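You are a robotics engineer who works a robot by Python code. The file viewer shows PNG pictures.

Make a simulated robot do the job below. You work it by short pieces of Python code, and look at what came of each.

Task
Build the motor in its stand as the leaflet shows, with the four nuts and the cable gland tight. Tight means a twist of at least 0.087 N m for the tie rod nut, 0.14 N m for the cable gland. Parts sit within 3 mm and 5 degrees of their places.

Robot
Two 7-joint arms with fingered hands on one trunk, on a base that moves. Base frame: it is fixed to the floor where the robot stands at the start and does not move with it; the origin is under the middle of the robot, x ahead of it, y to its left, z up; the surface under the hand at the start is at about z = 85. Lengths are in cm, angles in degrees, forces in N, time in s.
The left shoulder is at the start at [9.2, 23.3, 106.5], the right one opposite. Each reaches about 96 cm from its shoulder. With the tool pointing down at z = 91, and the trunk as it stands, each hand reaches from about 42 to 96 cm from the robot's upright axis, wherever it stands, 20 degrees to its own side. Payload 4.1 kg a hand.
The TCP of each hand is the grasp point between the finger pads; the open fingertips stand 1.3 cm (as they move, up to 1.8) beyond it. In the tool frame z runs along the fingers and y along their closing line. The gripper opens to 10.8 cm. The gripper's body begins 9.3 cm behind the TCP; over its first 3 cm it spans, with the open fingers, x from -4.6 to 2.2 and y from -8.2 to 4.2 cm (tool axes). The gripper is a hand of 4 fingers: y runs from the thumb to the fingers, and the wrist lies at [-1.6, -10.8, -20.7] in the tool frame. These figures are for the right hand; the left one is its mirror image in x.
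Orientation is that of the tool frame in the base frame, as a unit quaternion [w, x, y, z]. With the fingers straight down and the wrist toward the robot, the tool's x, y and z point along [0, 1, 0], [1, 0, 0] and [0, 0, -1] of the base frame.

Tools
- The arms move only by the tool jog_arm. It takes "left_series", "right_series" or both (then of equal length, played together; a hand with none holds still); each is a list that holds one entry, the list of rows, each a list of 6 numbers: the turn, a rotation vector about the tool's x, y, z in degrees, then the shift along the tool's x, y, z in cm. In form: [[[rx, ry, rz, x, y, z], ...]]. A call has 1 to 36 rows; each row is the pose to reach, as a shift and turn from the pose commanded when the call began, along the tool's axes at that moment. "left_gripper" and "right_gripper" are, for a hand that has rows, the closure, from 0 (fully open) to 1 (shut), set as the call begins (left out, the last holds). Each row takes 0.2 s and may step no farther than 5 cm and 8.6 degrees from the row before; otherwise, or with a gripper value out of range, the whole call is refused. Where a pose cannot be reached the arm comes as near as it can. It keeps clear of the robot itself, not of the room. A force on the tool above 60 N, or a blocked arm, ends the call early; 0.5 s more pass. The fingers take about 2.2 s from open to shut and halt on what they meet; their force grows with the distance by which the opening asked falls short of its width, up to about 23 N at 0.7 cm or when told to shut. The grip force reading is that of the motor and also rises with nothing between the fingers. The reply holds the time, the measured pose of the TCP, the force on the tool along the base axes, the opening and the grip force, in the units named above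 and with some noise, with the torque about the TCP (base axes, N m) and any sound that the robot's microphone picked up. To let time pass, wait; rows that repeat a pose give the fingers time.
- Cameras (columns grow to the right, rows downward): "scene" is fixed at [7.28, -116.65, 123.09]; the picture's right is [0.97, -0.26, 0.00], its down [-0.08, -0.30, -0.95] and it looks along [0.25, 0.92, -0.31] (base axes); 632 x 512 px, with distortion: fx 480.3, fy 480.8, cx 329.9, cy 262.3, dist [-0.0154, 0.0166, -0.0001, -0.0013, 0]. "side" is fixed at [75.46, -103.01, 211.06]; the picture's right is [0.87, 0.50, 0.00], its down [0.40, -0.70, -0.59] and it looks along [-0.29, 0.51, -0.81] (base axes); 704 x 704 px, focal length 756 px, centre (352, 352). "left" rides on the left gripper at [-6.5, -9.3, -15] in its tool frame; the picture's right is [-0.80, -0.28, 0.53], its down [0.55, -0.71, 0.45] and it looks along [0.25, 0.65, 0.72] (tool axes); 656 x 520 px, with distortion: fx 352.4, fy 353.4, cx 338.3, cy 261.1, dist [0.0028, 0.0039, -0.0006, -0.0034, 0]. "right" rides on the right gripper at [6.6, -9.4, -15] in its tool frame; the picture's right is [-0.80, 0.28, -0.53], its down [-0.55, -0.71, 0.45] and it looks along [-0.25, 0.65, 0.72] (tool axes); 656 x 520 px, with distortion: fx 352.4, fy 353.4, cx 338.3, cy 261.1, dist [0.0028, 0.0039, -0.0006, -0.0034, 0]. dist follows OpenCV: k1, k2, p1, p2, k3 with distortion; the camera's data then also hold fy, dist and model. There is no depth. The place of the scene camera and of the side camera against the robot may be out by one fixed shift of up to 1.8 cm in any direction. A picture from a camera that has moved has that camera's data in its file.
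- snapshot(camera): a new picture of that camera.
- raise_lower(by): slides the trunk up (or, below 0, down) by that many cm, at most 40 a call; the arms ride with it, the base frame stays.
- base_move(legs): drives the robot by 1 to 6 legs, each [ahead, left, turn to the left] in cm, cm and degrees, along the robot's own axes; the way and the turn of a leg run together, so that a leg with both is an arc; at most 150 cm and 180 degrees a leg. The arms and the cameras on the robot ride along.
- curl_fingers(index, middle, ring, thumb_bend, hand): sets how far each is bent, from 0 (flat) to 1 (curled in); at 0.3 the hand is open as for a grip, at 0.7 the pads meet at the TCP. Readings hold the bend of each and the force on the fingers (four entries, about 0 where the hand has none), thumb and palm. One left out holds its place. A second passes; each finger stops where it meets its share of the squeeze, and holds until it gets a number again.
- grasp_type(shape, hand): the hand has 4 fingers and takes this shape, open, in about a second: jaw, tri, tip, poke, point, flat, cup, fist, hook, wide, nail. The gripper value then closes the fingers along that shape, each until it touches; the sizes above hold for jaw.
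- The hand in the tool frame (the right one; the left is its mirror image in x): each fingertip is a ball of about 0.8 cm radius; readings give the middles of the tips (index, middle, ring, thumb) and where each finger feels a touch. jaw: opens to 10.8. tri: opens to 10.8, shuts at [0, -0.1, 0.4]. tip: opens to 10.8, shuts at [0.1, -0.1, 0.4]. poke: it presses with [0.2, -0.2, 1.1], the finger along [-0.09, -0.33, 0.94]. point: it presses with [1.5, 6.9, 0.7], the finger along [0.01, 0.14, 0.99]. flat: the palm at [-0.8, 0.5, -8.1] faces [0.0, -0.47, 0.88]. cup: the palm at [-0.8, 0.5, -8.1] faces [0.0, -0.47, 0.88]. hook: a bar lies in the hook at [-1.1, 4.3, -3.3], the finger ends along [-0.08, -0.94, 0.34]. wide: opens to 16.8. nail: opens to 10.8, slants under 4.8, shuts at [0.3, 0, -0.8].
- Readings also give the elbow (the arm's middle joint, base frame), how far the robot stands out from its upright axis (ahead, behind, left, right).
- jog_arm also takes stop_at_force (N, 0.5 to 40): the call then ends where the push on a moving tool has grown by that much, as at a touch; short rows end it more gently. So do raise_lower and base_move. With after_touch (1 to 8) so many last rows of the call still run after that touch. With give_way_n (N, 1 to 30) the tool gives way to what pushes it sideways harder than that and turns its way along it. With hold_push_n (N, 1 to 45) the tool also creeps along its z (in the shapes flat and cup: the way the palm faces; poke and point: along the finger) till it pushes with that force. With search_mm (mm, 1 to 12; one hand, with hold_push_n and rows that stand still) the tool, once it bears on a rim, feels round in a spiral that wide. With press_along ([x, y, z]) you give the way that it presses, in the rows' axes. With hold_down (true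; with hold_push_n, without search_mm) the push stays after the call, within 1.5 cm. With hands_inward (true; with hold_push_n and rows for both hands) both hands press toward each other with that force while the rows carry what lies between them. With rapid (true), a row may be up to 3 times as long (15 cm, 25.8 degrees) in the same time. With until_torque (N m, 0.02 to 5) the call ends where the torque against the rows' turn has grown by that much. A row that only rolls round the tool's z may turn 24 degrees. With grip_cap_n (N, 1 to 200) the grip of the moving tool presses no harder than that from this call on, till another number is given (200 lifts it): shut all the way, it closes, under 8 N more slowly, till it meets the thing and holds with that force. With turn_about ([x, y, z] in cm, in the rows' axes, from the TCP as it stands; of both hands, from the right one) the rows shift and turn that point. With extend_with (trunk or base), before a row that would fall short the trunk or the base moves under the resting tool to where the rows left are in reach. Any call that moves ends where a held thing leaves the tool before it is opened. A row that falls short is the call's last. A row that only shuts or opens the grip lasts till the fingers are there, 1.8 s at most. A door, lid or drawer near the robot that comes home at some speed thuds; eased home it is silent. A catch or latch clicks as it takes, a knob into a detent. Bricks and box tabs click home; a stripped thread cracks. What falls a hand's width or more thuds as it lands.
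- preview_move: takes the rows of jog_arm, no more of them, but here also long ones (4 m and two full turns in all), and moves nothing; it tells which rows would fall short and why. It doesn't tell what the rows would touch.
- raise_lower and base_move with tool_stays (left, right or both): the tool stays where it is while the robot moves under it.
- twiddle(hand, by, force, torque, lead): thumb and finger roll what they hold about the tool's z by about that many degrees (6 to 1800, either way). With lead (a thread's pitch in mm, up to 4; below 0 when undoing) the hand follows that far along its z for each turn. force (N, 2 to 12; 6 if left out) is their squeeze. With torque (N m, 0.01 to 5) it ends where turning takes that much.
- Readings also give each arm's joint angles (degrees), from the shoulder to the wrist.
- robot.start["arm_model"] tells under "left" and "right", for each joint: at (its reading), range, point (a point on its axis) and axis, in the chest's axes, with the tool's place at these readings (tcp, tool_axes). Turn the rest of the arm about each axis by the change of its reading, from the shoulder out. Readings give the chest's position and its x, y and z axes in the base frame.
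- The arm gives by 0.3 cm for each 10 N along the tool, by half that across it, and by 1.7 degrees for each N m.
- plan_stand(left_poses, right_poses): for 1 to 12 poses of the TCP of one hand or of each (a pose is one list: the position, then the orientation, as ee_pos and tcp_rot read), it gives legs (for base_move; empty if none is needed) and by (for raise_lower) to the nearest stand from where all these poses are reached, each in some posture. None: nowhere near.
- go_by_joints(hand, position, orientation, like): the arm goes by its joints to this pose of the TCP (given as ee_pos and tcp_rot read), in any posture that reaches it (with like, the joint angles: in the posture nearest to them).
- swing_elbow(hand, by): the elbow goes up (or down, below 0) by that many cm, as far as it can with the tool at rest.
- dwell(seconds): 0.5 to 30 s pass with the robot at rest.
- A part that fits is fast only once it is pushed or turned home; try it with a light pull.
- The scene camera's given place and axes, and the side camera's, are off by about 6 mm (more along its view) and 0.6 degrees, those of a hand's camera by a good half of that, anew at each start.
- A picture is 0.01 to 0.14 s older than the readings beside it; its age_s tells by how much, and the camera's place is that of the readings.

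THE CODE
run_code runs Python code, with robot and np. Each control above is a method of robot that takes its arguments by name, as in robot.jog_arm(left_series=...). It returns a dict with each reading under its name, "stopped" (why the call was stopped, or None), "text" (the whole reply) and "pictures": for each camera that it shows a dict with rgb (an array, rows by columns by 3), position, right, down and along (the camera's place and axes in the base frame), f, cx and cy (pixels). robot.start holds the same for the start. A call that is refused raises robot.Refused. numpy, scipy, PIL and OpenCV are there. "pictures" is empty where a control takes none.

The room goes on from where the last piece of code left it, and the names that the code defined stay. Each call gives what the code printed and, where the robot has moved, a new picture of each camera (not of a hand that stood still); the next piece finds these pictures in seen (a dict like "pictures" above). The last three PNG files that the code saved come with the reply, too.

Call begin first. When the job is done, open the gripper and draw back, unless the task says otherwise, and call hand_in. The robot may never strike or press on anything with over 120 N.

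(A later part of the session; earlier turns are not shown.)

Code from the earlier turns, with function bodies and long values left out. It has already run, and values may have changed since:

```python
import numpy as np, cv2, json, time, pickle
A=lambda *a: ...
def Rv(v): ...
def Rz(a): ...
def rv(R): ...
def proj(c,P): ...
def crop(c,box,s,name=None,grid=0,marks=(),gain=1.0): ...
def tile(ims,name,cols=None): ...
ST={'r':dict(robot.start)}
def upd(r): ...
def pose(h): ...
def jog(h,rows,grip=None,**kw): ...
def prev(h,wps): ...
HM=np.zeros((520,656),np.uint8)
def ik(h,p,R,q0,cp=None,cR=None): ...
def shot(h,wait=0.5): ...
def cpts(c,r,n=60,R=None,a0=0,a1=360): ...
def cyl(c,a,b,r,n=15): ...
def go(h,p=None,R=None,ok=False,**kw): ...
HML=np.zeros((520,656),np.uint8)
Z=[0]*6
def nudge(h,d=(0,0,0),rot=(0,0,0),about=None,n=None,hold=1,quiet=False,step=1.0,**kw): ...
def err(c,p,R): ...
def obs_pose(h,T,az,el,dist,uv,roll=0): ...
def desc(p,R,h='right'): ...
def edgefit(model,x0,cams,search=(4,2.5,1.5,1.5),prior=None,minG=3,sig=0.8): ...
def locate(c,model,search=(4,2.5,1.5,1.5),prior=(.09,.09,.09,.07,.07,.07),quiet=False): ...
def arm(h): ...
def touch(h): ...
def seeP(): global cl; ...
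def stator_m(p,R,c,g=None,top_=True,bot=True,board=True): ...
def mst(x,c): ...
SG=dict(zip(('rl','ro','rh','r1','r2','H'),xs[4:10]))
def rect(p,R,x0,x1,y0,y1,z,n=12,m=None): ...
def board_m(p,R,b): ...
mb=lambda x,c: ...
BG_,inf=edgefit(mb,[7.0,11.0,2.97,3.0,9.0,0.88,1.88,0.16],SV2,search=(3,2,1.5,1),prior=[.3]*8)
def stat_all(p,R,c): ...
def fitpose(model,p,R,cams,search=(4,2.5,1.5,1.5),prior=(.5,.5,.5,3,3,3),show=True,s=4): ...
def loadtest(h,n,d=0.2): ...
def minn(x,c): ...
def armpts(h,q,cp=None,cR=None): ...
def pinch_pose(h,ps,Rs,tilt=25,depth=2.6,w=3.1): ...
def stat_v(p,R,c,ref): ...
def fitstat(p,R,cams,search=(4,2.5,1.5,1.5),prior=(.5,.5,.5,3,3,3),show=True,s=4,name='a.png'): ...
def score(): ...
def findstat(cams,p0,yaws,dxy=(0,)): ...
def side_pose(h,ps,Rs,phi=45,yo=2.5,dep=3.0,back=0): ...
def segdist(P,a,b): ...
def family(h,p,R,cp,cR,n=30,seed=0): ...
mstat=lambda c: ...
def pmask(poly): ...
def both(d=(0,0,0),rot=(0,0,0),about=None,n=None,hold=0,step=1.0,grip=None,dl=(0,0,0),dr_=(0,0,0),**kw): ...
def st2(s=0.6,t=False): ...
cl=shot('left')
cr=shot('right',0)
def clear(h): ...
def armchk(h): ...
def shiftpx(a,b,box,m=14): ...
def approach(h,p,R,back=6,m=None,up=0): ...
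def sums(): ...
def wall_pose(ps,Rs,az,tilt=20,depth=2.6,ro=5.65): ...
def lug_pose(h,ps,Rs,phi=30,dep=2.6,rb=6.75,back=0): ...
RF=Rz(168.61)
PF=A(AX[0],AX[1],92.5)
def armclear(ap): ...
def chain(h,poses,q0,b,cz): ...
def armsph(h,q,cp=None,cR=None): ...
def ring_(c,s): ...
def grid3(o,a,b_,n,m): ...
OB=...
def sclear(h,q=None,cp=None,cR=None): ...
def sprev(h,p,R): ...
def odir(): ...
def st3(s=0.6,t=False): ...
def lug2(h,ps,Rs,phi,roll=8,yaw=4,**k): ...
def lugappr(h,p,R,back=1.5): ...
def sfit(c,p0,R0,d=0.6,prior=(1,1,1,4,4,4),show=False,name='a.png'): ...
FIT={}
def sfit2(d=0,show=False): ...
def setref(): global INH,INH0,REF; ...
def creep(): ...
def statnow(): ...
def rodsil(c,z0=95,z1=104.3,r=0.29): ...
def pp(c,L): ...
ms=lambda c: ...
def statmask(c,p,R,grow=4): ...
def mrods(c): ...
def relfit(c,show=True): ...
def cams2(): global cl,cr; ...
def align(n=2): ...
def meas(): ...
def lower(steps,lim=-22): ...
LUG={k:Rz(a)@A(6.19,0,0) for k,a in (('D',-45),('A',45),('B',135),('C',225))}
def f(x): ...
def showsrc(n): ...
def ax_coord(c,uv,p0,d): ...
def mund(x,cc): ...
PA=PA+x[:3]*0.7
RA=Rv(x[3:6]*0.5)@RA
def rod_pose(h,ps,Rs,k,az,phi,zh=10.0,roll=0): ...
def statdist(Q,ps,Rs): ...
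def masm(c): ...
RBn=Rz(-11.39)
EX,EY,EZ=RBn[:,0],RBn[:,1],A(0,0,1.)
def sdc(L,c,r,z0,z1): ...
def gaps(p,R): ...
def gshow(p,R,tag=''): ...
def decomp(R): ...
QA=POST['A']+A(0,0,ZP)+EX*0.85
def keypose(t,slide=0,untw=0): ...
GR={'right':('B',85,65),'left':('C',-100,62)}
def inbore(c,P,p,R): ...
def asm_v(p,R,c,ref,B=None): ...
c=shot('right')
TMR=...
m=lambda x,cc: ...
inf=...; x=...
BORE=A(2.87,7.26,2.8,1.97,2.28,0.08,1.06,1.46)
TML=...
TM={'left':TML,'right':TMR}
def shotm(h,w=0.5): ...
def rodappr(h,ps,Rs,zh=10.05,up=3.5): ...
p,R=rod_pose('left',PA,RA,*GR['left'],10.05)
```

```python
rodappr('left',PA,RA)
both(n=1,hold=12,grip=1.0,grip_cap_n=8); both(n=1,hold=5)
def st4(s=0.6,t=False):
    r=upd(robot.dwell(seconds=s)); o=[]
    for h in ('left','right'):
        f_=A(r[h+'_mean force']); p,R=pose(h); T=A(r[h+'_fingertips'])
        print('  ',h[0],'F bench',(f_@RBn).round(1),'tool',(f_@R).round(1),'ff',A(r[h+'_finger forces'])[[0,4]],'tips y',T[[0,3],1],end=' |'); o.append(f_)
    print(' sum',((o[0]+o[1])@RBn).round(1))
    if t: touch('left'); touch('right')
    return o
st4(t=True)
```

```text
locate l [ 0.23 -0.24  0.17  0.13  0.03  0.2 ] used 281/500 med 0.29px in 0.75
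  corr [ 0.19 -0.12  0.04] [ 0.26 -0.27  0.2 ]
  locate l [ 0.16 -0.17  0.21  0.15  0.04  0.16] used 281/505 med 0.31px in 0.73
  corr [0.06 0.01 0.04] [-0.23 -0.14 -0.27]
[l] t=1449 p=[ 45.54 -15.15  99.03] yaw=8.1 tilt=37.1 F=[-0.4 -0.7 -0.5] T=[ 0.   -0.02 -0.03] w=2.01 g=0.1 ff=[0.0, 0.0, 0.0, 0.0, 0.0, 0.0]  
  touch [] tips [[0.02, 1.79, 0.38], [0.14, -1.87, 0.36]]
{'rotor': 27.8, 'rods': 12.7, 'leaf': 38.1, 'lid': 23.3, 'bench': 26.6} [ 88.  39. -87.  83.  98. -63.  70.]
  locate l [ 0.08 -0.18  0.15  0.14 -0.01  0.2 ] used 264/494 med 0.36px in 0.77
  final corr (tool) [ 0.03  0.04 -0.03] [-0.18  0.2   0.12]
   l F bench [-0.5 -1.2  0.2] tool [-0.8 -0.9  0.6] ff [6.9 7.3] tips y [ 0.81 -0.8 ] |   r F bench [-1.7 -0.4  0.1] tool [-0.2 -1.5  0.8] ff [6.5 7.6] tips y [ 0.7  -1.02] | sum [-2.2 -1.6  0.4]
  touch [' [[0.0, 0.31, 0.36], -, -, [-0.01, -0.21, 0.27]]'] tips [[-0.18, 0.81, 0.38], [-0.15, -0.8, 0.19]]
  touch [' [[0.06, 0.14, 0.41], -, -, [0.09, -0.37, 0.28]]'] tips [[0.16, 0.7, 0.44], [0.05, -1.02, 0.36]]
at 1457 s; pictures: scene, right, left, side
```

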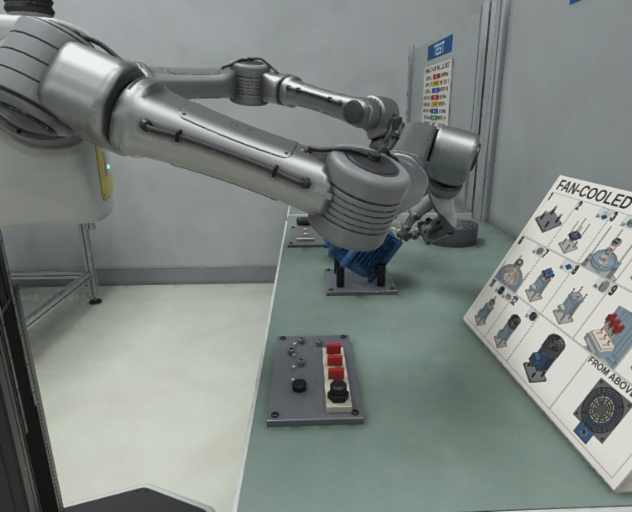

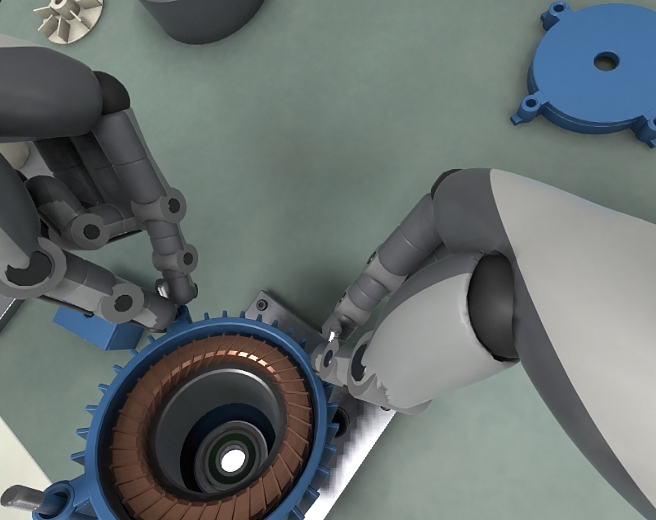

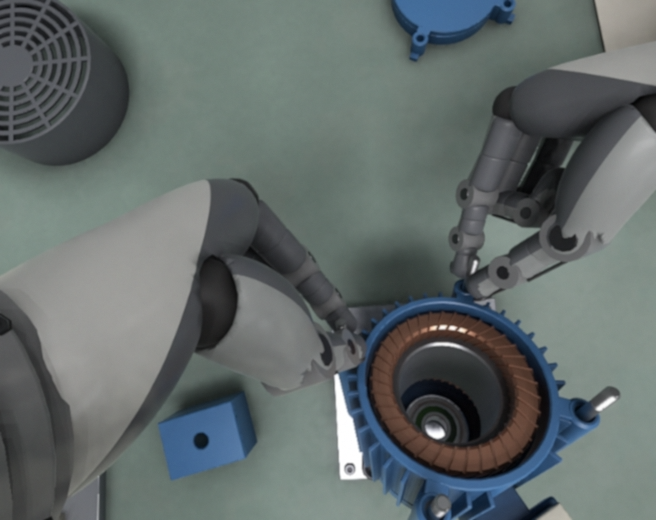

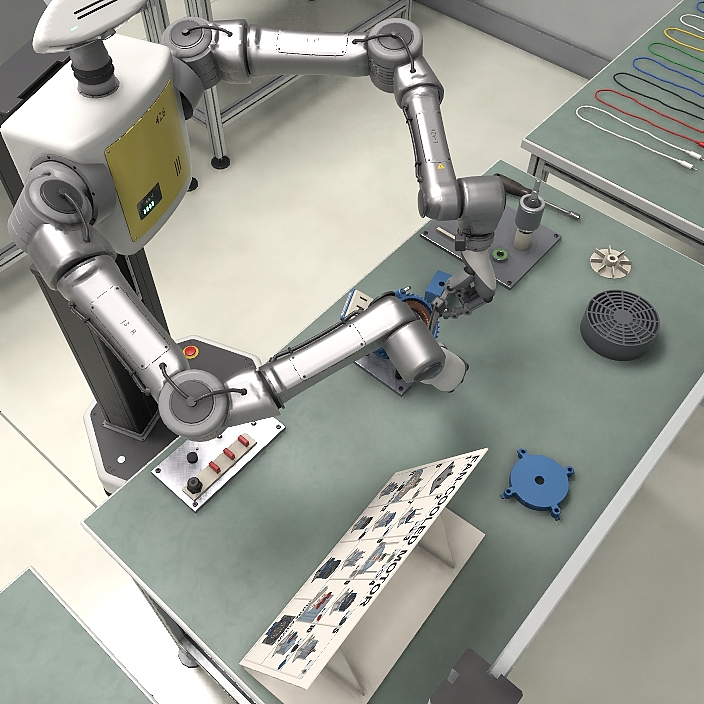

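```python
both(n=1,hold=8,grip=1.0,grip_cap_n=200); st4(t=True)
def afit(c,p,R,search=(6,3.5,2,1.5),prior=(.6,.6,.6,3,3,3)):
    m=lambda x,cc: asm_v(p+x[:3],Rv(x[3:6])@R,cc,(p,R))
    x,inf=edgefit(m,np.zeros(6),[c],search=search,prior=list(prior)); return p+x[:3],Rv(x[3:6])@R,inf
TR={}; TR0={}
def track(first=False,show=False):
    global cl,cr,PN,RN
    cl,cr=shotm('left',0),shotm('right',0); res=[]
    for c in (cl,cr):
        h=c['hand']; p0,R0=(PA,RA) if first else (c['tp']+c['tR']@TR[h][0],c['tR']@TR[h][1])
        p,R,inf=afit(c,p0,R0,search=(9,6,3.5,2,1.5)); p,R,inf=afit(c,p,R,search=(3,1.5,1.5)); FIT[h]=(p,R); TR[h]=(c['tR'].T@(p-c['tp']),c['tR'].T@R)
        ball=R.T@(c['tp']+c['tR']@A(0,0,.35)-p)-LUG[GR[h][0]]
        tv,tw=decomp(R); print('   ',h[0],'p',((p-PF)@RBn).round(2),'tilt',tv[:2].round(1),'tw %.1f'%tw,'pinch',ball.round(2),inf[-12:]); res.append((p,R))
    PN=(res[0][0]+res[1][0])/2; RN=Rv(rv(res[1][1]@res[0][1].T)/2)@res[0][1]
    if show: tile([crop(c,b_,2.2,gain=1.6,marks=[proj(c,a) for a,_ in asm_v(*FIT[c['hand']],c,FIT[c['hand']])]) for c,b_ in ((cl,(300,240,640,520)),(cr,(20,240,420,520)))],'a.png')
track(first=True); print('PA',(PA-PF)@RBn)
for k in range(6):
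    both(rot=-EY*1.0,about=QA,n=3); st4(0.5)
track(show=True)
```

```text
STOP stopped in row 4 (right hand): the held thing left the tool; the commanded pose is now the measured one 
   l F bench [-0.2 -1.5  0.3] tool [-1.2 -0.8  0.5] ff [0.1 0.1] tips y [ 0.02 -0.33] |   r F bench [ 1.  -1.3  0.2] tool [-1.   0.2 -1.3] ff [0.1 0. ] tips y [ 0.53 -0.42] | sum [ 0.7 -2.8  0.5]
  touch [] tips [[-0.26, 0.02, 0.23], [-0.24, -0.33, 0.19]]
  touch [] tips [[0.21, 0.53, 0.44], [0.15, -0.42, 0.19]]
    l p [-1.11 -0.1  -1.48] tilt [ 0.5 32.8] tw 28.4 pinch [ 0.01  0.3  10.43] 56px in 0.51
    r p [-1.33 -0.36 -0.88] tilt [-1.5 35.1] tw 26.1 pinch [-0.01  0.33 10.13] 84px in 0.36
PA [-1.4 -0.3 -0.9]
   l F bench [ 0.5 -3.4 -0.1] tool [-3.1 -0.4  1.4] ff [0. 0.] tips y [-0.1  -0.67] |   r F bench [ 0.9 -2.  -0.3] tool [-1.9  0.1 -1.2] ff [0. 0.] tips y [ 0.67 -0.24] | sum [ 1.4 -5.4 -0.4]
   l F bench [ 1.6 -3.1 -0.5] tool [-3.2  0.7  1.1] ff [0.  0.1] tips y [-0.1  -0.67] |   r F bench [ 0.9 -2.1  0.4] tool [-1.6 -0.3 -1.7] ff [0.1 0. ] tips y [ 0.67 -0.24] | sum [ 2.5 -5.2 -0.1]
   l F bench [ 2.  -4.1 -1.2] tool [-4.1  1.1  2.1] ff [0.  0.1] tips y [-0.1  -0.59] |   r F bench [ 2.9 -2.3 -3.4] tool [-3.9  3.2 -0.3] ff [0.  0.1] tips y [ 0.67 -0.08] | sum [ 4.9 -6.4 -4.6]
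   l F bench [ 3.  -4.7 -2.1] tool [-4.7  2.2  2.8] ff [0.1 0.1] tips y [ 0.26 -0.48] |   r F bench [ 1.4 -4.4 -2. ] tool [-4.9  0.6 -1.2] ff [0. 0.] tips y [ 0.67 -0.2 ] | sum [ 4.4 -9.1 -4.1]
   l F bench [ 2.8 -6.4 -1.9] tool [-6.1  1.5  3.5] ff [4.5 0.1] tips y [0.26 0.28] |   r F bench [ 0.  -2.   0.2] tool [-1.6 -0.8 -0.9] ff [0.1 0. ] tips y [0.67 0.1 ] | sum [ 2.8 -8.4 -1.6]
   l F bench [ 2.2 -5.1 -0.3] tool [-5.3  0.6  1.9] ff [3. 0.] tips y [0.52 0.3 ] |   r F bench [-0.3 -2.9  0.6] tool [-2.1 -1.5 -1.4] ff [0. 0.] tips y [0.78 0.15] | sum [ 1.9 -8.   0.3]
    l p [-0.88  0.   -1.33] tilt [ 2.7 28.3] tw 28.0 pinch [ 0.38  0.07 10.35] 64px in 0.47
    r p [-1.34 -0.54 -0.74] tilt [-2.5 28. ] tw 24.5 pinch [-0.25  0.27 10.01] 75px in 0.42
at 1469 s; pictures: scene, right, left, side, a.png
```

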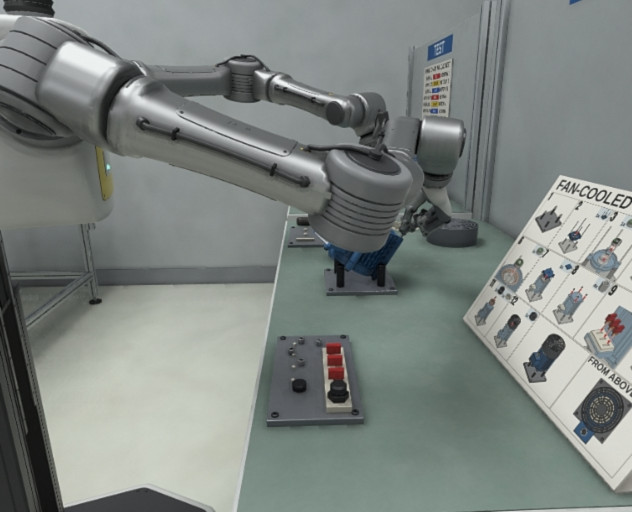

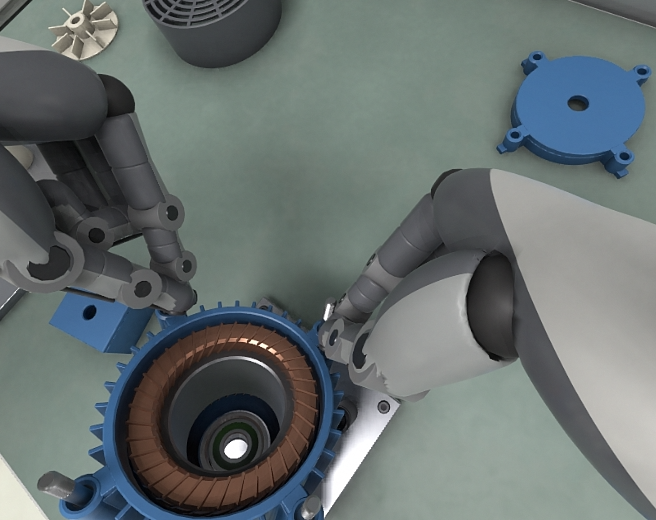

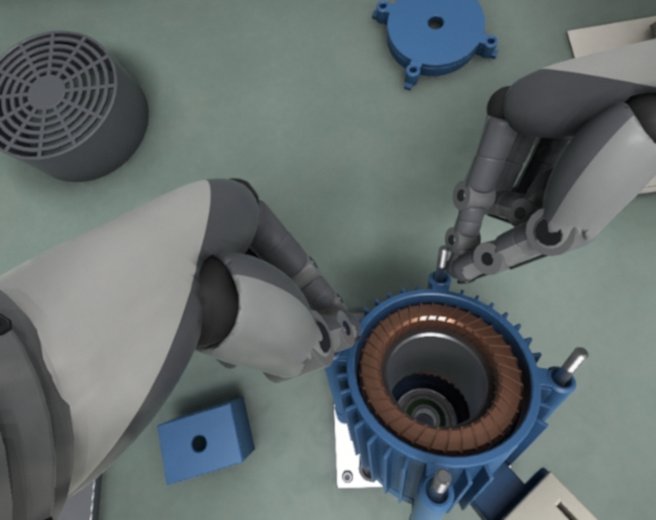

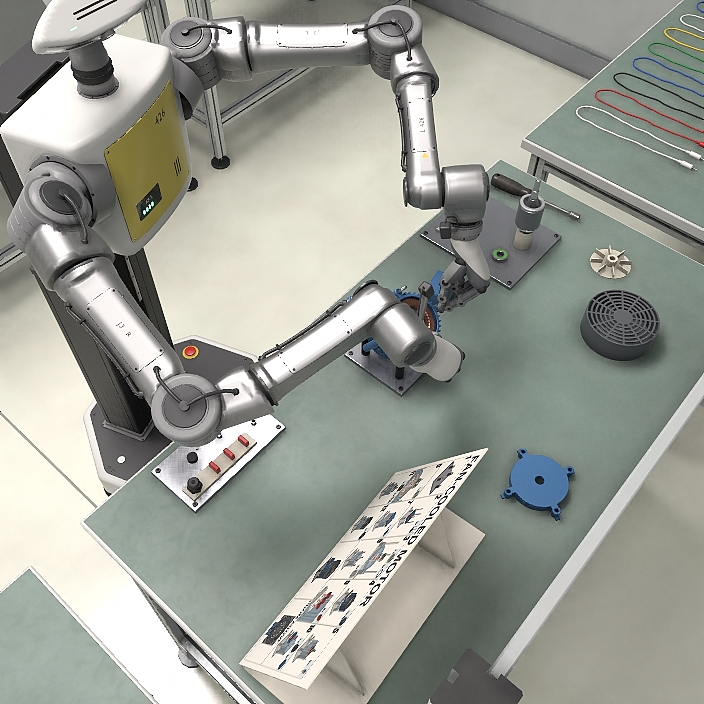

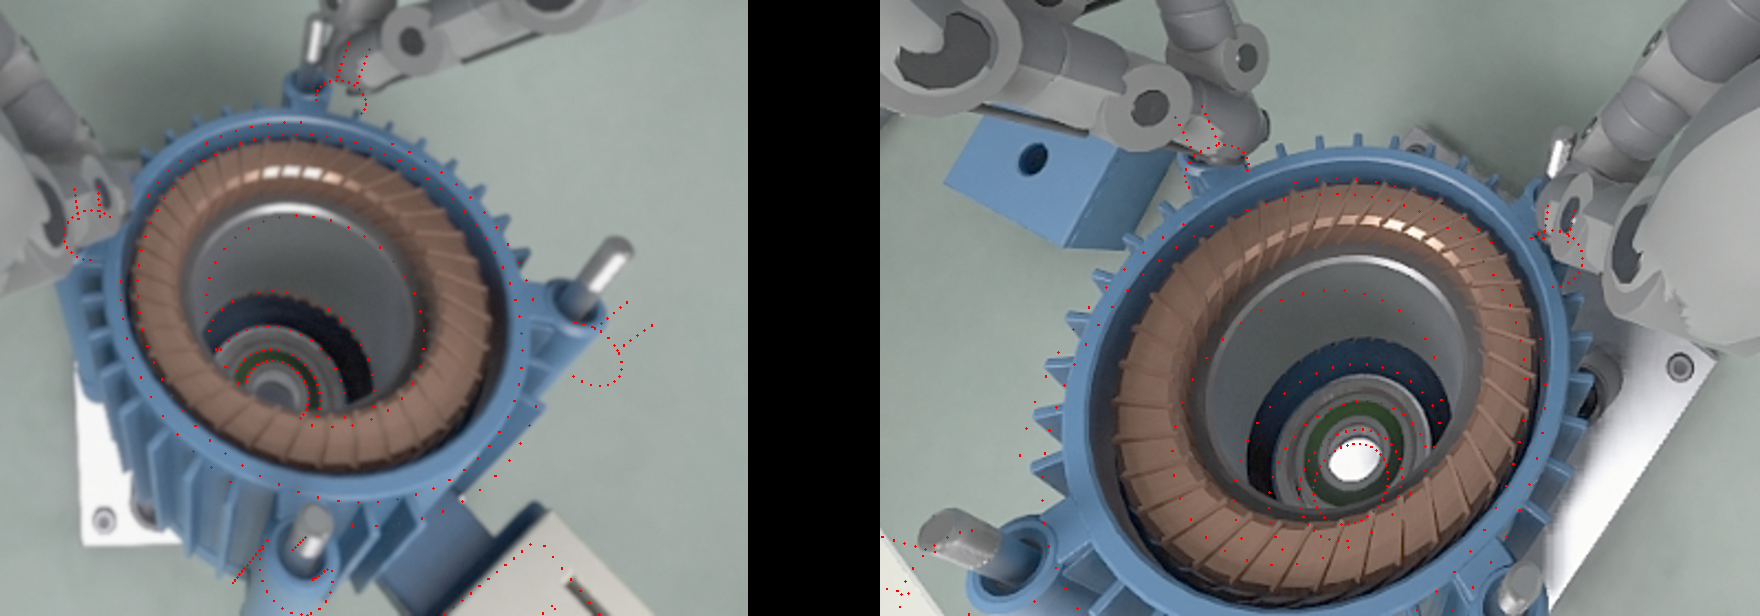

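```python
def afind(c,p,R,tws=(0,),dp=(0,),show=False):
    best=[]
    for tw in tws:
        for d in ([(0,0,0)]+[v for s_ in dp if s_ for v in ((s_,0,0),(-s_,0,0),(0,s_,0),(0,-s_,0))]):
            a,b_,inf=afit(c,p+A(d),R@Rz(tw),search=(10,6,3.5,2,1.5),prior=(1,1,1,5,5,8)); ST['inf']=inf; best.append((score(),a,b_))
    _,a,b_=max(best,key=lambda a:a[0]); a,b_,inf=afit(c,a,b_,search=(3,1.5,1.5)); tv,tw=decomp(b_)
    print('   ',c['hand'][0],'p',((a-PF)@RBn).round(2),'tilt',tv[:2].round(1),'tw %.1f'%tw,inf); return a,b_
for c in (cl,cr): FIT[c['hand']]=afind(c,PA,RA,tws=(0,5,10,15),dp=(0.6,))
tile([crop(c,b_,2.2,gain=1.6,marks=[proj(c,a) for a,_ in asm_v(*FIT[c['hand']],c,FIT[c['hand']])]) for c,b_ in ((cl,(300,240,640,520)),(cr,(20,240,420,520)))],'a.png')
for c in (cl,cr):
    p,R=FIT[c['hand']]; gshow(p,R); print((A(ST['r'][c['hand']+'_fingertips'])[[0,3]]@c['tR'].T+c['tp']-p)@R-LUG[GR[c['hand']][0]])
st4(t=True)
```

```text
l p [-0.89  0.09 -0.94] tilt [ 1.5 32.6] tw 33.2 used 238/465 med 0.48px in 0.55
    r p [-0.94  0.09 -1.38] tilt [ 1.5 33.7] tw 33.4 used 241/492 med 0.46px in 0.60
 A:d0.28,l0.59 D:d0.50 B:w0.04 C:w-0.01 | headB [-1.32  3.3  -4.3 ] C [-5.31  1.83 -1.53] A [ 1.23 -1.55 -0.47]
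[[ 0.25  0.7  10.34]
 [ 0.43  0.48 10.74]]
 A:d-0.08,l0.55 D:d0.13 B:w-0.15 C:w-0.19 | headB [-1.46  3.31 -4.82] C [-5.41  1.83 -1.97] A [ 1.18 -1.55 -0.88]
[[ 1.22  0.06 10.96]
 [ 1.87 -0.05 11.51]]
   l F bench [ 2.  -5.4 -0.2] tool [-5.4  0.3  1.9] ff [3.1 0.1] tips y [0.52 0.3 ] |   r F bench [ 0.  -3.2  0.6] tool [-2.4 -1.4 -1.7] ff [0.1 0. ] tips y [0.78 0.15] | sum [ 2.1 -8.6  0.4]
  touch [' [[0.16, 0.73, -1.14], -, -, -]'] tips [[-0.23, 0.52, 0.37], [-0.3, 0.3, -0.06]]
  touch [] tips [[0.06, 0.78, 0.49], [0.24, 0.15, -0.07]]
at 1470 s; pictures: scene, side, a.png
```

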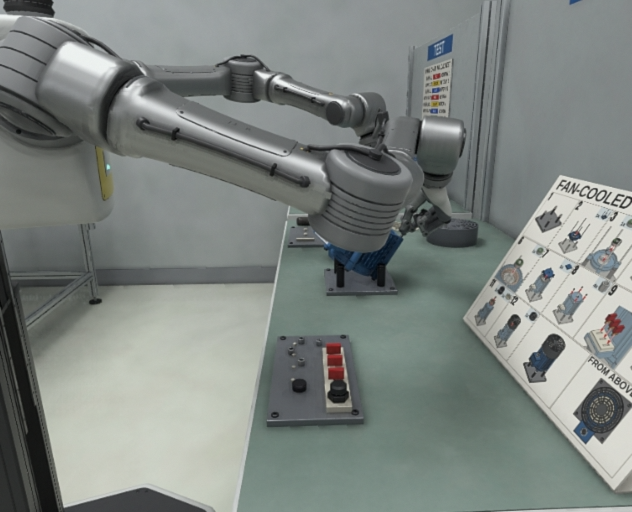

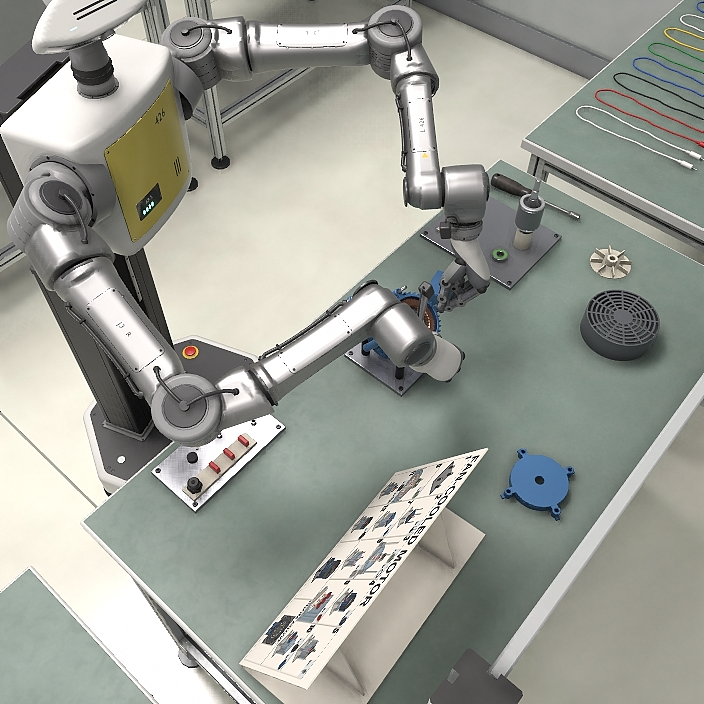

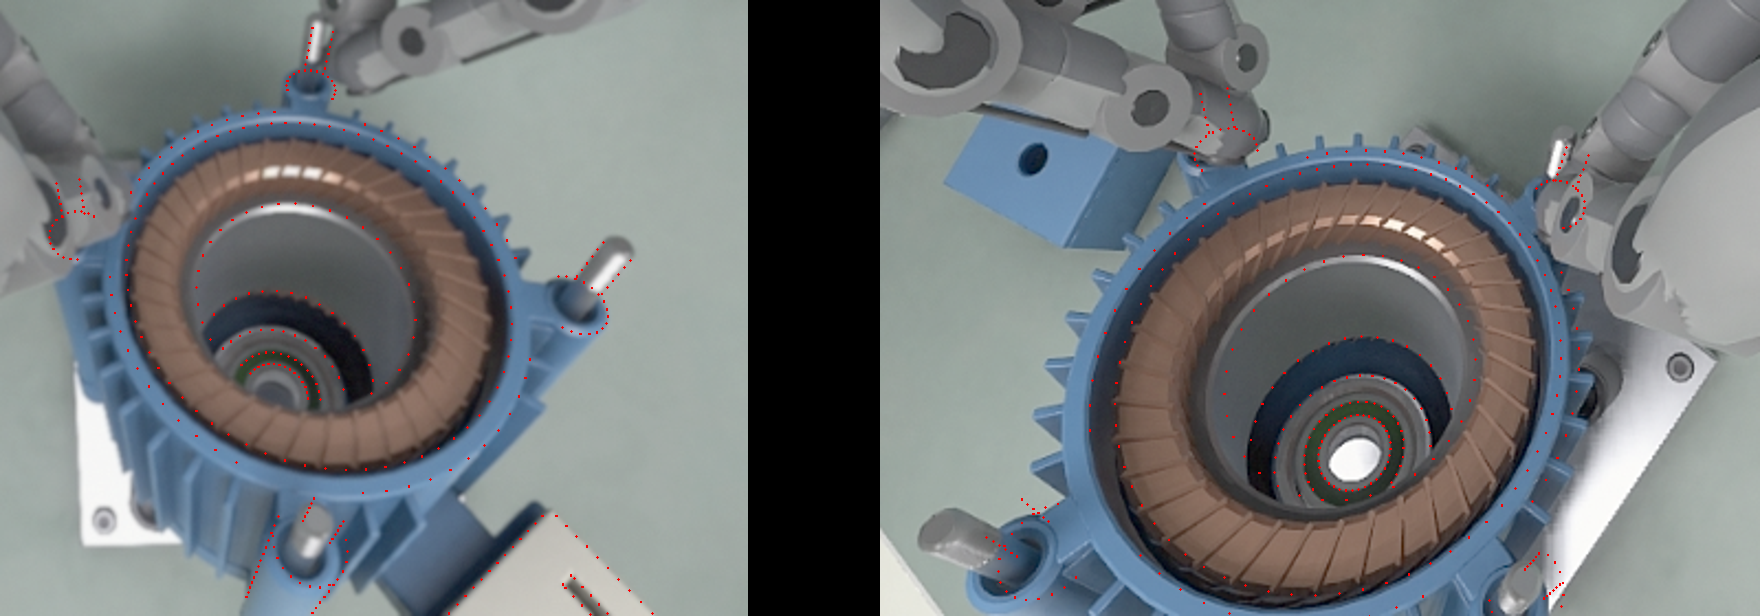

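```python
ax=FIT['left'][1][:,2]
both(-EY*0.35,n=3); st4(0.5)
both(ax*1.0-EY*0.1,n=5); st4(0.5)
both(ax*3.0,n=6); st4(0.5)
both(dl=EY*2+ax*1,dr_=-EY*1+ax*1,n=4,hold=3,grip=0.7); st4(0.5)
cl,cr=shotm('left',0),shotm('right',0); cl['mask']=HML; cr['mask']=HM
for c in (cl,cr): FIT[c['hand']]=afind(c,FIT['left'][0],FIT['left'][1],tws=(-3,0,3,6),dp=(0.5,))
tile([crop(c,b_,2.2,gain=1.6,marks=[proj(c,a) for a,_ in asm_v(*FIT[c['hand']],c,FIT[c['hand']])]) for c,b_ in ((cl,(300,240,640,520)),(cr,(20,240,420,520)))],'a.png')
```

```text
l F bench [ 0.8 -0.9 -0.1] tool [-1.1  0.5  0.2] ff [0.9 0.1] tips y [ 0.68 -0.04] |   r F bench [0.  0.1 0.2] tool [ 0.2 -0.  -0.1] ff [0. 0.] tips y [0.73 0.15] | sum [ 0.9 -0.8  0.2]
   l F bench [ 0.  -0.2  0.2] tool [-0.3 -0.1 -0. ] ff [0.1 0. ] tips y [0.61 0.07] |   r F bench [ 0.1  0.1 -0. ] tool [ 0.1  0.1 -0. ] ff [0. 0.] tips y [0.73 0.15] | sum [ 0.2 -0.1  0.1]
   l F bench [-0.3  0.2  0.3] tool [ 0.2 -0.3 -0.3] ff [0.  0.1] tips y [0.61 0.07] |   r F bench [-0.2  0.2  0.1] tool [ 0.3 -0.1  0.1] ff [0. 0.] tips y [0.73 0.15] | sum [-0.5  0.5  0.4]
   l F bench [-0.2 -0.1  0.3] tool [-0.1 -0.3 -0.1] ff [0.1 0. ] tips y [ 2.36 -2.41] |   r F bench [-0.3 -0.2 -0.5] tool [-0.4 -0.1  0.4] ff [0. 0.] tips y [ 2.27 -2.48] | sum [-0.5 -0.4 -0.2]
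    l p [-0.74  0.2  -0.92] tilt [ 0.9 31.2] tw 33.2 used 305/484 med 0.27px in 0.78
    r p [-0.85  0.03 -1.01] tilt [ 0.4 31.1] tw 33.1 used 327/481 med 0.29px in 0.80
at 1478 s; pictures: scene, right, left, side, a.png
```

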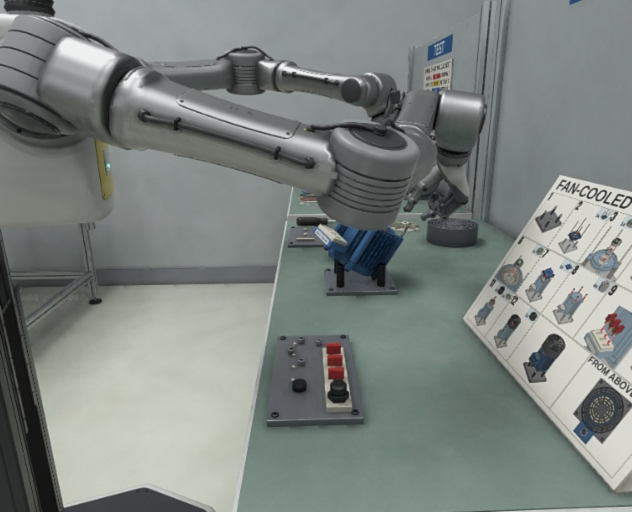

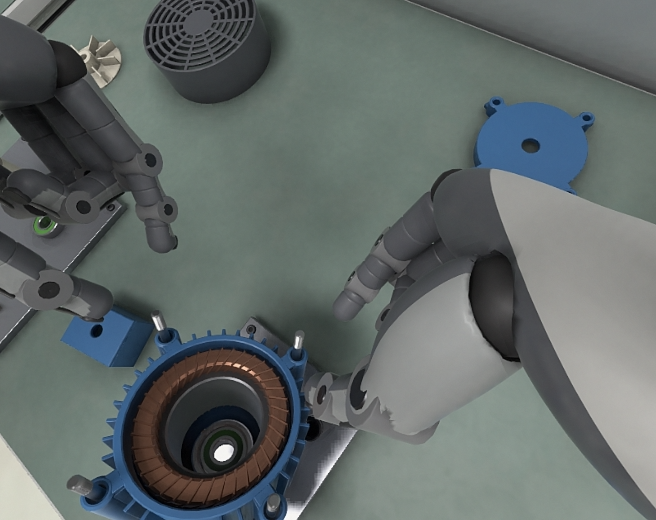

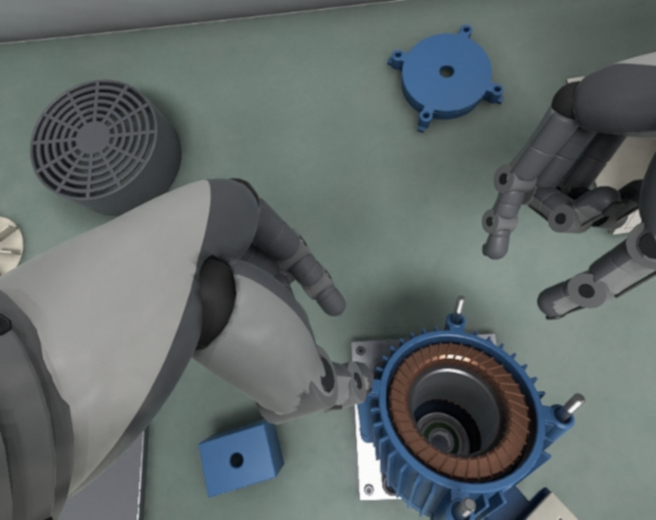

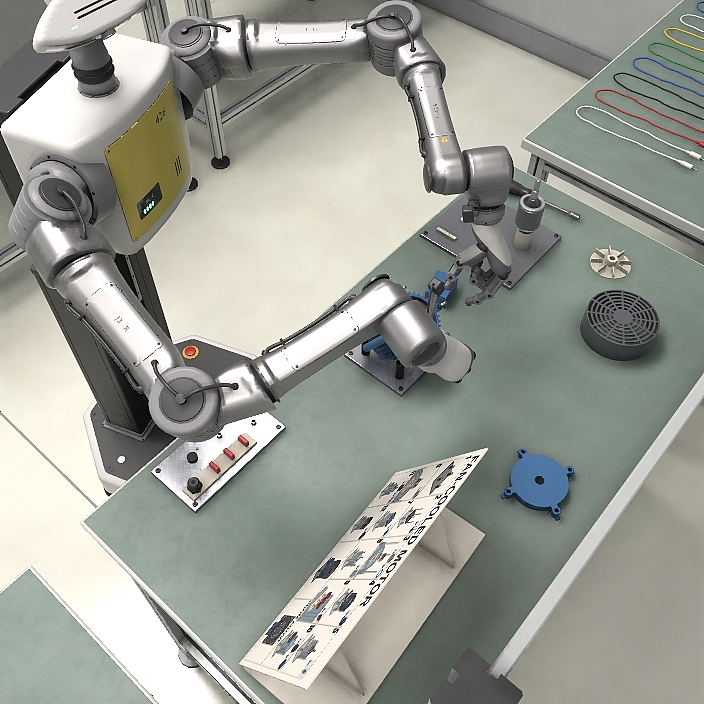

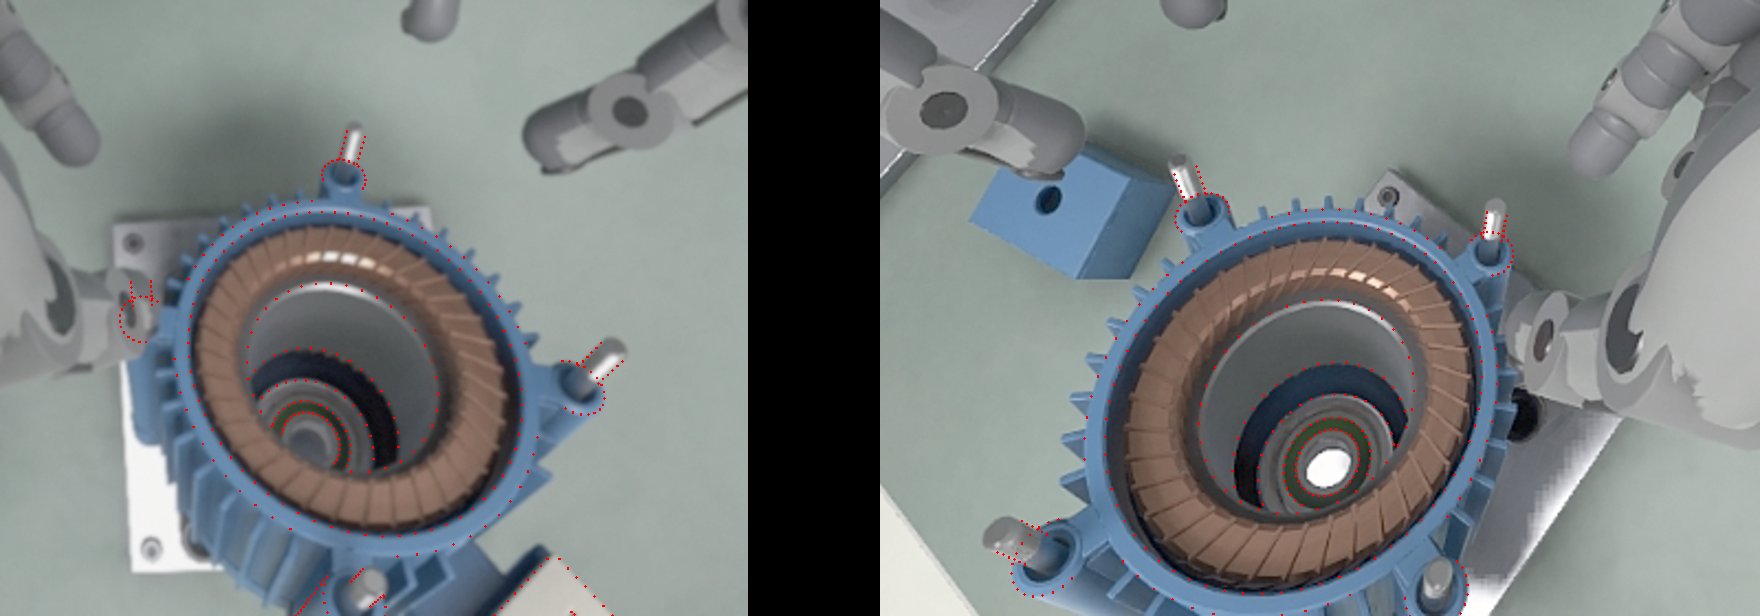

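```python
PA=(FIT['left'][0]+FIT['right'][0])/2; RA=Rv(rv(FIT['right'][1]@FIT['left'][1].T)/2)@FIT['left'][1]; gshow(PA,RA)
OB['rods']=np.array([PA+RA@(LUG[k]+A(0,0,z)) for k in LUG for z in np.arange(-2,11.8,1.)]+[PA+RA@A(x,y,2.9) for x in (7,11.3) for y in (-3.2,0,3.2)])
both(dl=RA[:,2]*5,dr_=RA[:,2]*2-EY*7+EZ*3,n=5)
upd(robot.grasp_type(shape='jaw',hand='left')); jog('left',[Z]*8,grip=0.58); print(ST['r']['left_fingertips'],ST['r']['left_gripper_width'])
def far_pose(ps,Rs,tilt=12,dth=3.3,xo=0.45):
    t=np.radians(tilt); o=-Rs[:,0]; up=Rs[:,2]; y=o*np.cos(t)+up*np.sin(t); z=-up*np.cos(t)+o*np.sin(t); R=np.array([np.cross(y,z),y,z]).T
    mid=ps+o*4.2+up*(8.73-dth+2.05*np.tan(t))
    return mid-R@A(xo,0,0.3),R
def keypose(t,o=None,y=None,tw=None):
    tv,tw0=decomp(RA); R=Rv(EY*t)@Rz(tw0 if tw is None else tw)@RF
    b0=((PA-RA[:,2]*1.7-QA)@Rv(EY*tv[1])@RBn); s=b0[0] if o is None else 3.54-o; yy=b0[1] if y is None else y+4.39
    return QA+Rv(EY*t)@RBn@A(s,yy,0)+R[:,2]*1.7,R
q=A(ST['r']['left_joint angles'])
for P_,R_ in [(PA,RA),keypose(15),keypose(0),keypose(0,2.7,-0.3),keypose(0,2.7,-0.3,25),keypose(0,2.7,-0.3,15),keypose(0,2.7,-0.3,0),keypose(0,2.4,0,0)]:
    gshow(P_,R_); p,R=far_pose(P_,R_); q,e=ik('left',p,R,q); print('      ',q.round(),'e%.1f'%e,{a:v for a,v in sclear('left',q).items() if v<15})
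p,R=far_pose(PA,RA); desc(p,R,'left'); print((A(ST['r']['left_fingertips'])@R.T+p-PA)@RA)
```

```text
A:d0.32 D:d0.42 B:w0.04 C:w-0.08 | headB [-1.09  3.26 -4.21] C [-5.17  1.82 -1.65] A [ 1.38 -1.55 -0.47]
[[-0.78, 3.01, 0.44], [1.05, 3.01, 0.47], [2.63, 3.11, 0.13], [0.27, -3.1, 0.15]] 4.58
 A:d0.32 D:d0.42 B:w0.04 C:w-0.08 | headB [-1.09  3.26 -4.21] C [-5.17  1.82 -1.65] A [ 1.38 -1.55 -0.47]
       [  97.   22. -105.   86.   78.  -77.   94.] e0.0 {'rods': 6.0}
 A:d0.00,l0.59 D:d0.00 B: C:w0.53 | headB [-0.28  3.24 -2.49] C [-4.91  1.81 -1.25] A [ 1.39 -1.55 -0.59]
       [  99.   29. -108.  104.   60.  -75.  116.] e0.0 {'rods': 5.8}
 A:d0.00,l0.59 D:d0.00 B: C: | headB [ 0.1   3.24 -0.43] C [-4.69  1.81 -0.43] A [ 1.53 -1.55 -0.43]
       [  99.   33. -112.  116.   42.  -81.  134.] e0.0 {'rods': 7.9}
 A:d0.00,l0.08 D:d0.00 B: C: | headB [-1.01  2.82 -0.43] C [-5.8   1.39 -0.43] A [ 0.42 -1.97 -0.43]
       [  99.   33. -112.  118.   42.  -83.  135.] e0.0 {'rods': 8.7}
 A:d0.00,l0.00,h0.43 D:d0.00 B: C: | headB [-1.25  1.97 -0.43] C [-4.95  1.15 -0.43] A [-0.43 -1.73 -0.43]
       [  99.   35. -114.  119.   36.  -77.  131.] e0.0 {'rods': 8.7}
 A:d0.00,l0.00,h0.54 D:d0.00 B:l0.38 C: | headB [-1.7   0.99 -0.43] C [-3.97  0.7  -0.43] A [-1.4  -1.27 -0.43]
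       [  99.   37. -115.  120.   29.  -69.  126.] e0.0 {'rods': 8.6}
 A:d0.00 D:d0.00 B: C: | headB [-2.69 -0.29 -0.43] C [-2.69 -0.29 -0.43] A [-2.69 -0.29 -0.43]
       [  98.   41. -117.  119.   20.  -56.  118.] e0.0 {'rods': 8.4}
 A:d0.00 D:d0.00 B: C: | headB [-2.39  0.01 -0.43] C [-2.39  0.01 -0.43] A [-2.39  0.01 -0.43]
       [  98.   41. -117.  118.   20.  -55.  117.] e0.0 {'rods': 8.2}
  tcp [ 44.03 -18.65  94.91] yaw 22 tilt 22 wrist [ 40.57 -25.13 117.13] cam [ 42.51 -31.63 109.89]
[[-7.17  1.23  6.35]
 [-7.18 -0.6   6.33]
 [-7.21 -2.18  6.68]
 [-1.14  0.18  5.37]]
at 1484 s; pictures: scene, right, left, side
```

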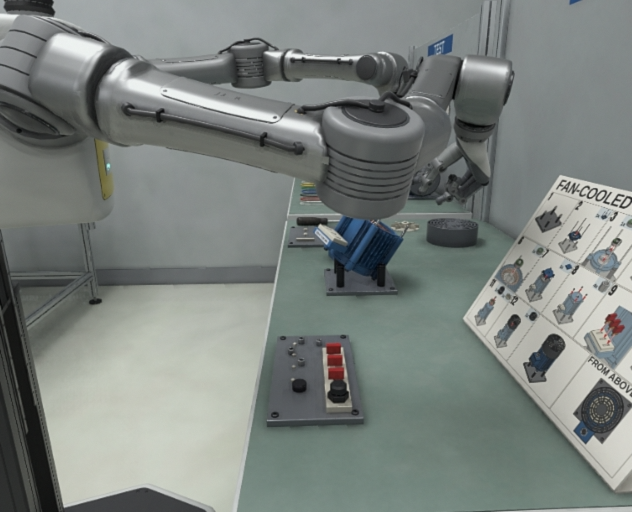

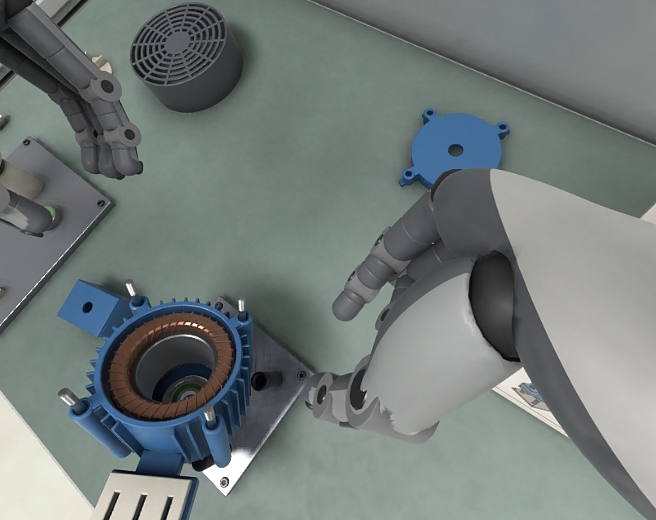

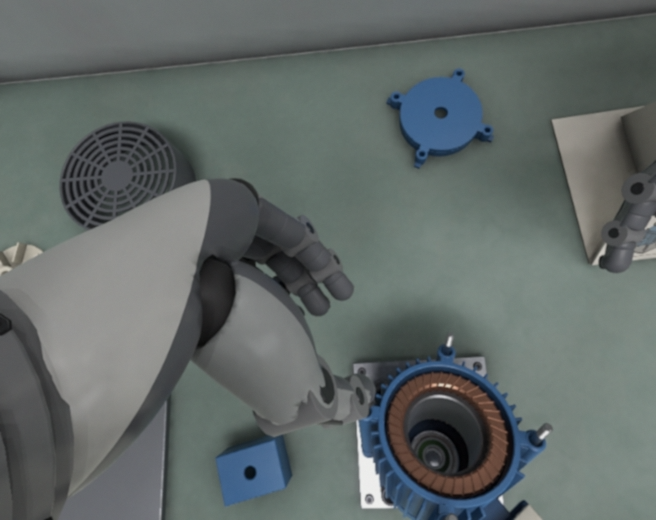

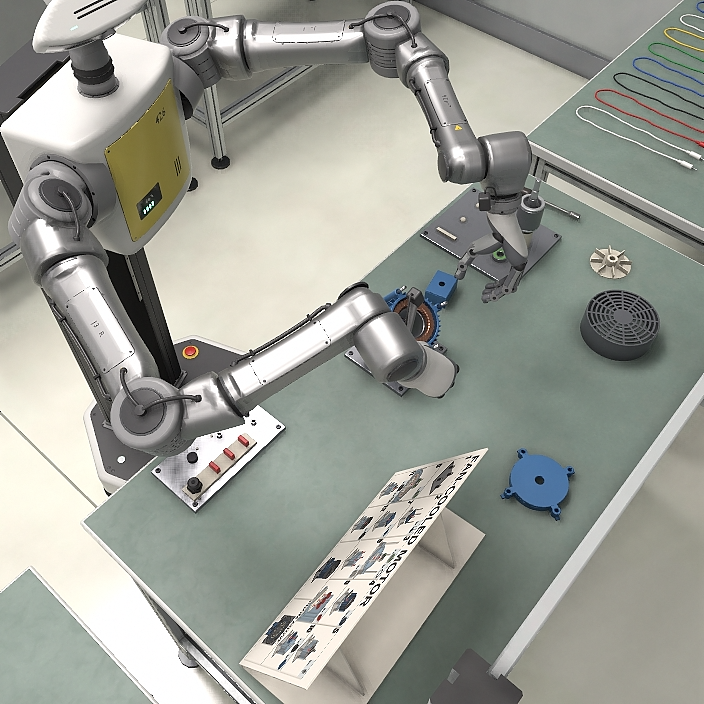

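```python
pv,Rvw=obs_pose('right',A(38,-19.4,94),255,33,36,(200,260)); desc(pv,Rvw); sprev('right',pv,Rvw)
go('right',A(42,-42,112),pose('right')[1],quiet=True); go('right',pv,Rvw,quiet=True,stop_at_force=5); print(sclear('right'))
p,R=far_pose(PA,RA); pa=p+RA[:,2]*6.5
go('left',pa+A(0,0,3),R,quiet=True,stop_at_force=5); go('left',pa,R,quiet=True,stop_at_force=5); print(sclear('left'))
JML=pmask([(0,272),(205,173),(255,174),(330,235),(360,290),(335,325),(352,362),(384,375),(380,420),(333,430),(265,442),(200,362),(110,456),(62,520),(0,520)])
TM['left']=JML
c=shotm('left'); cL=locate(c,lambda cc:asm_v(PA,RA,cc,(PA,RA)),search=(7,4,2,1.5),prior=(.3,.3,.3,.15,.15,.15)); dp,dr=err(cL,pa,R); print('  corr',dp,dr)
```

```text
tcp [ 41.17 -37.1  104.38] yaw 71 tilt 26 wrist [ 36.46 -55.42 118.17] cam [ 30.19 -48.56 113.61]
   right q [ 35.  63. -31. 119.  90. -42. -16.] e0.00 {'rotor': 67.9, 'rods': 24.2, 'leaf': 21.2, 'lid': 49.4, 'bench': 17.7}
{'rotor': 68.2, 'rods': 24.6, 'leaf': 21.7, 'lid': 49.7, 'bench': 15.7}
{'rotor': 36.0, 'rods': 12.0, 'leaf': 27.1, 'lid': 30.5, 'bench': 28.5}
  locate l [-0.34 -0.09  0.03  0.01  0.09  0.11] used 198/457 med 0.37px in 0.73
  corr [ 0.09 -0.21  0.03] [-0.3  -0.12 -0.17]
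at 1496 s; pictures: scene, right, left, side
```

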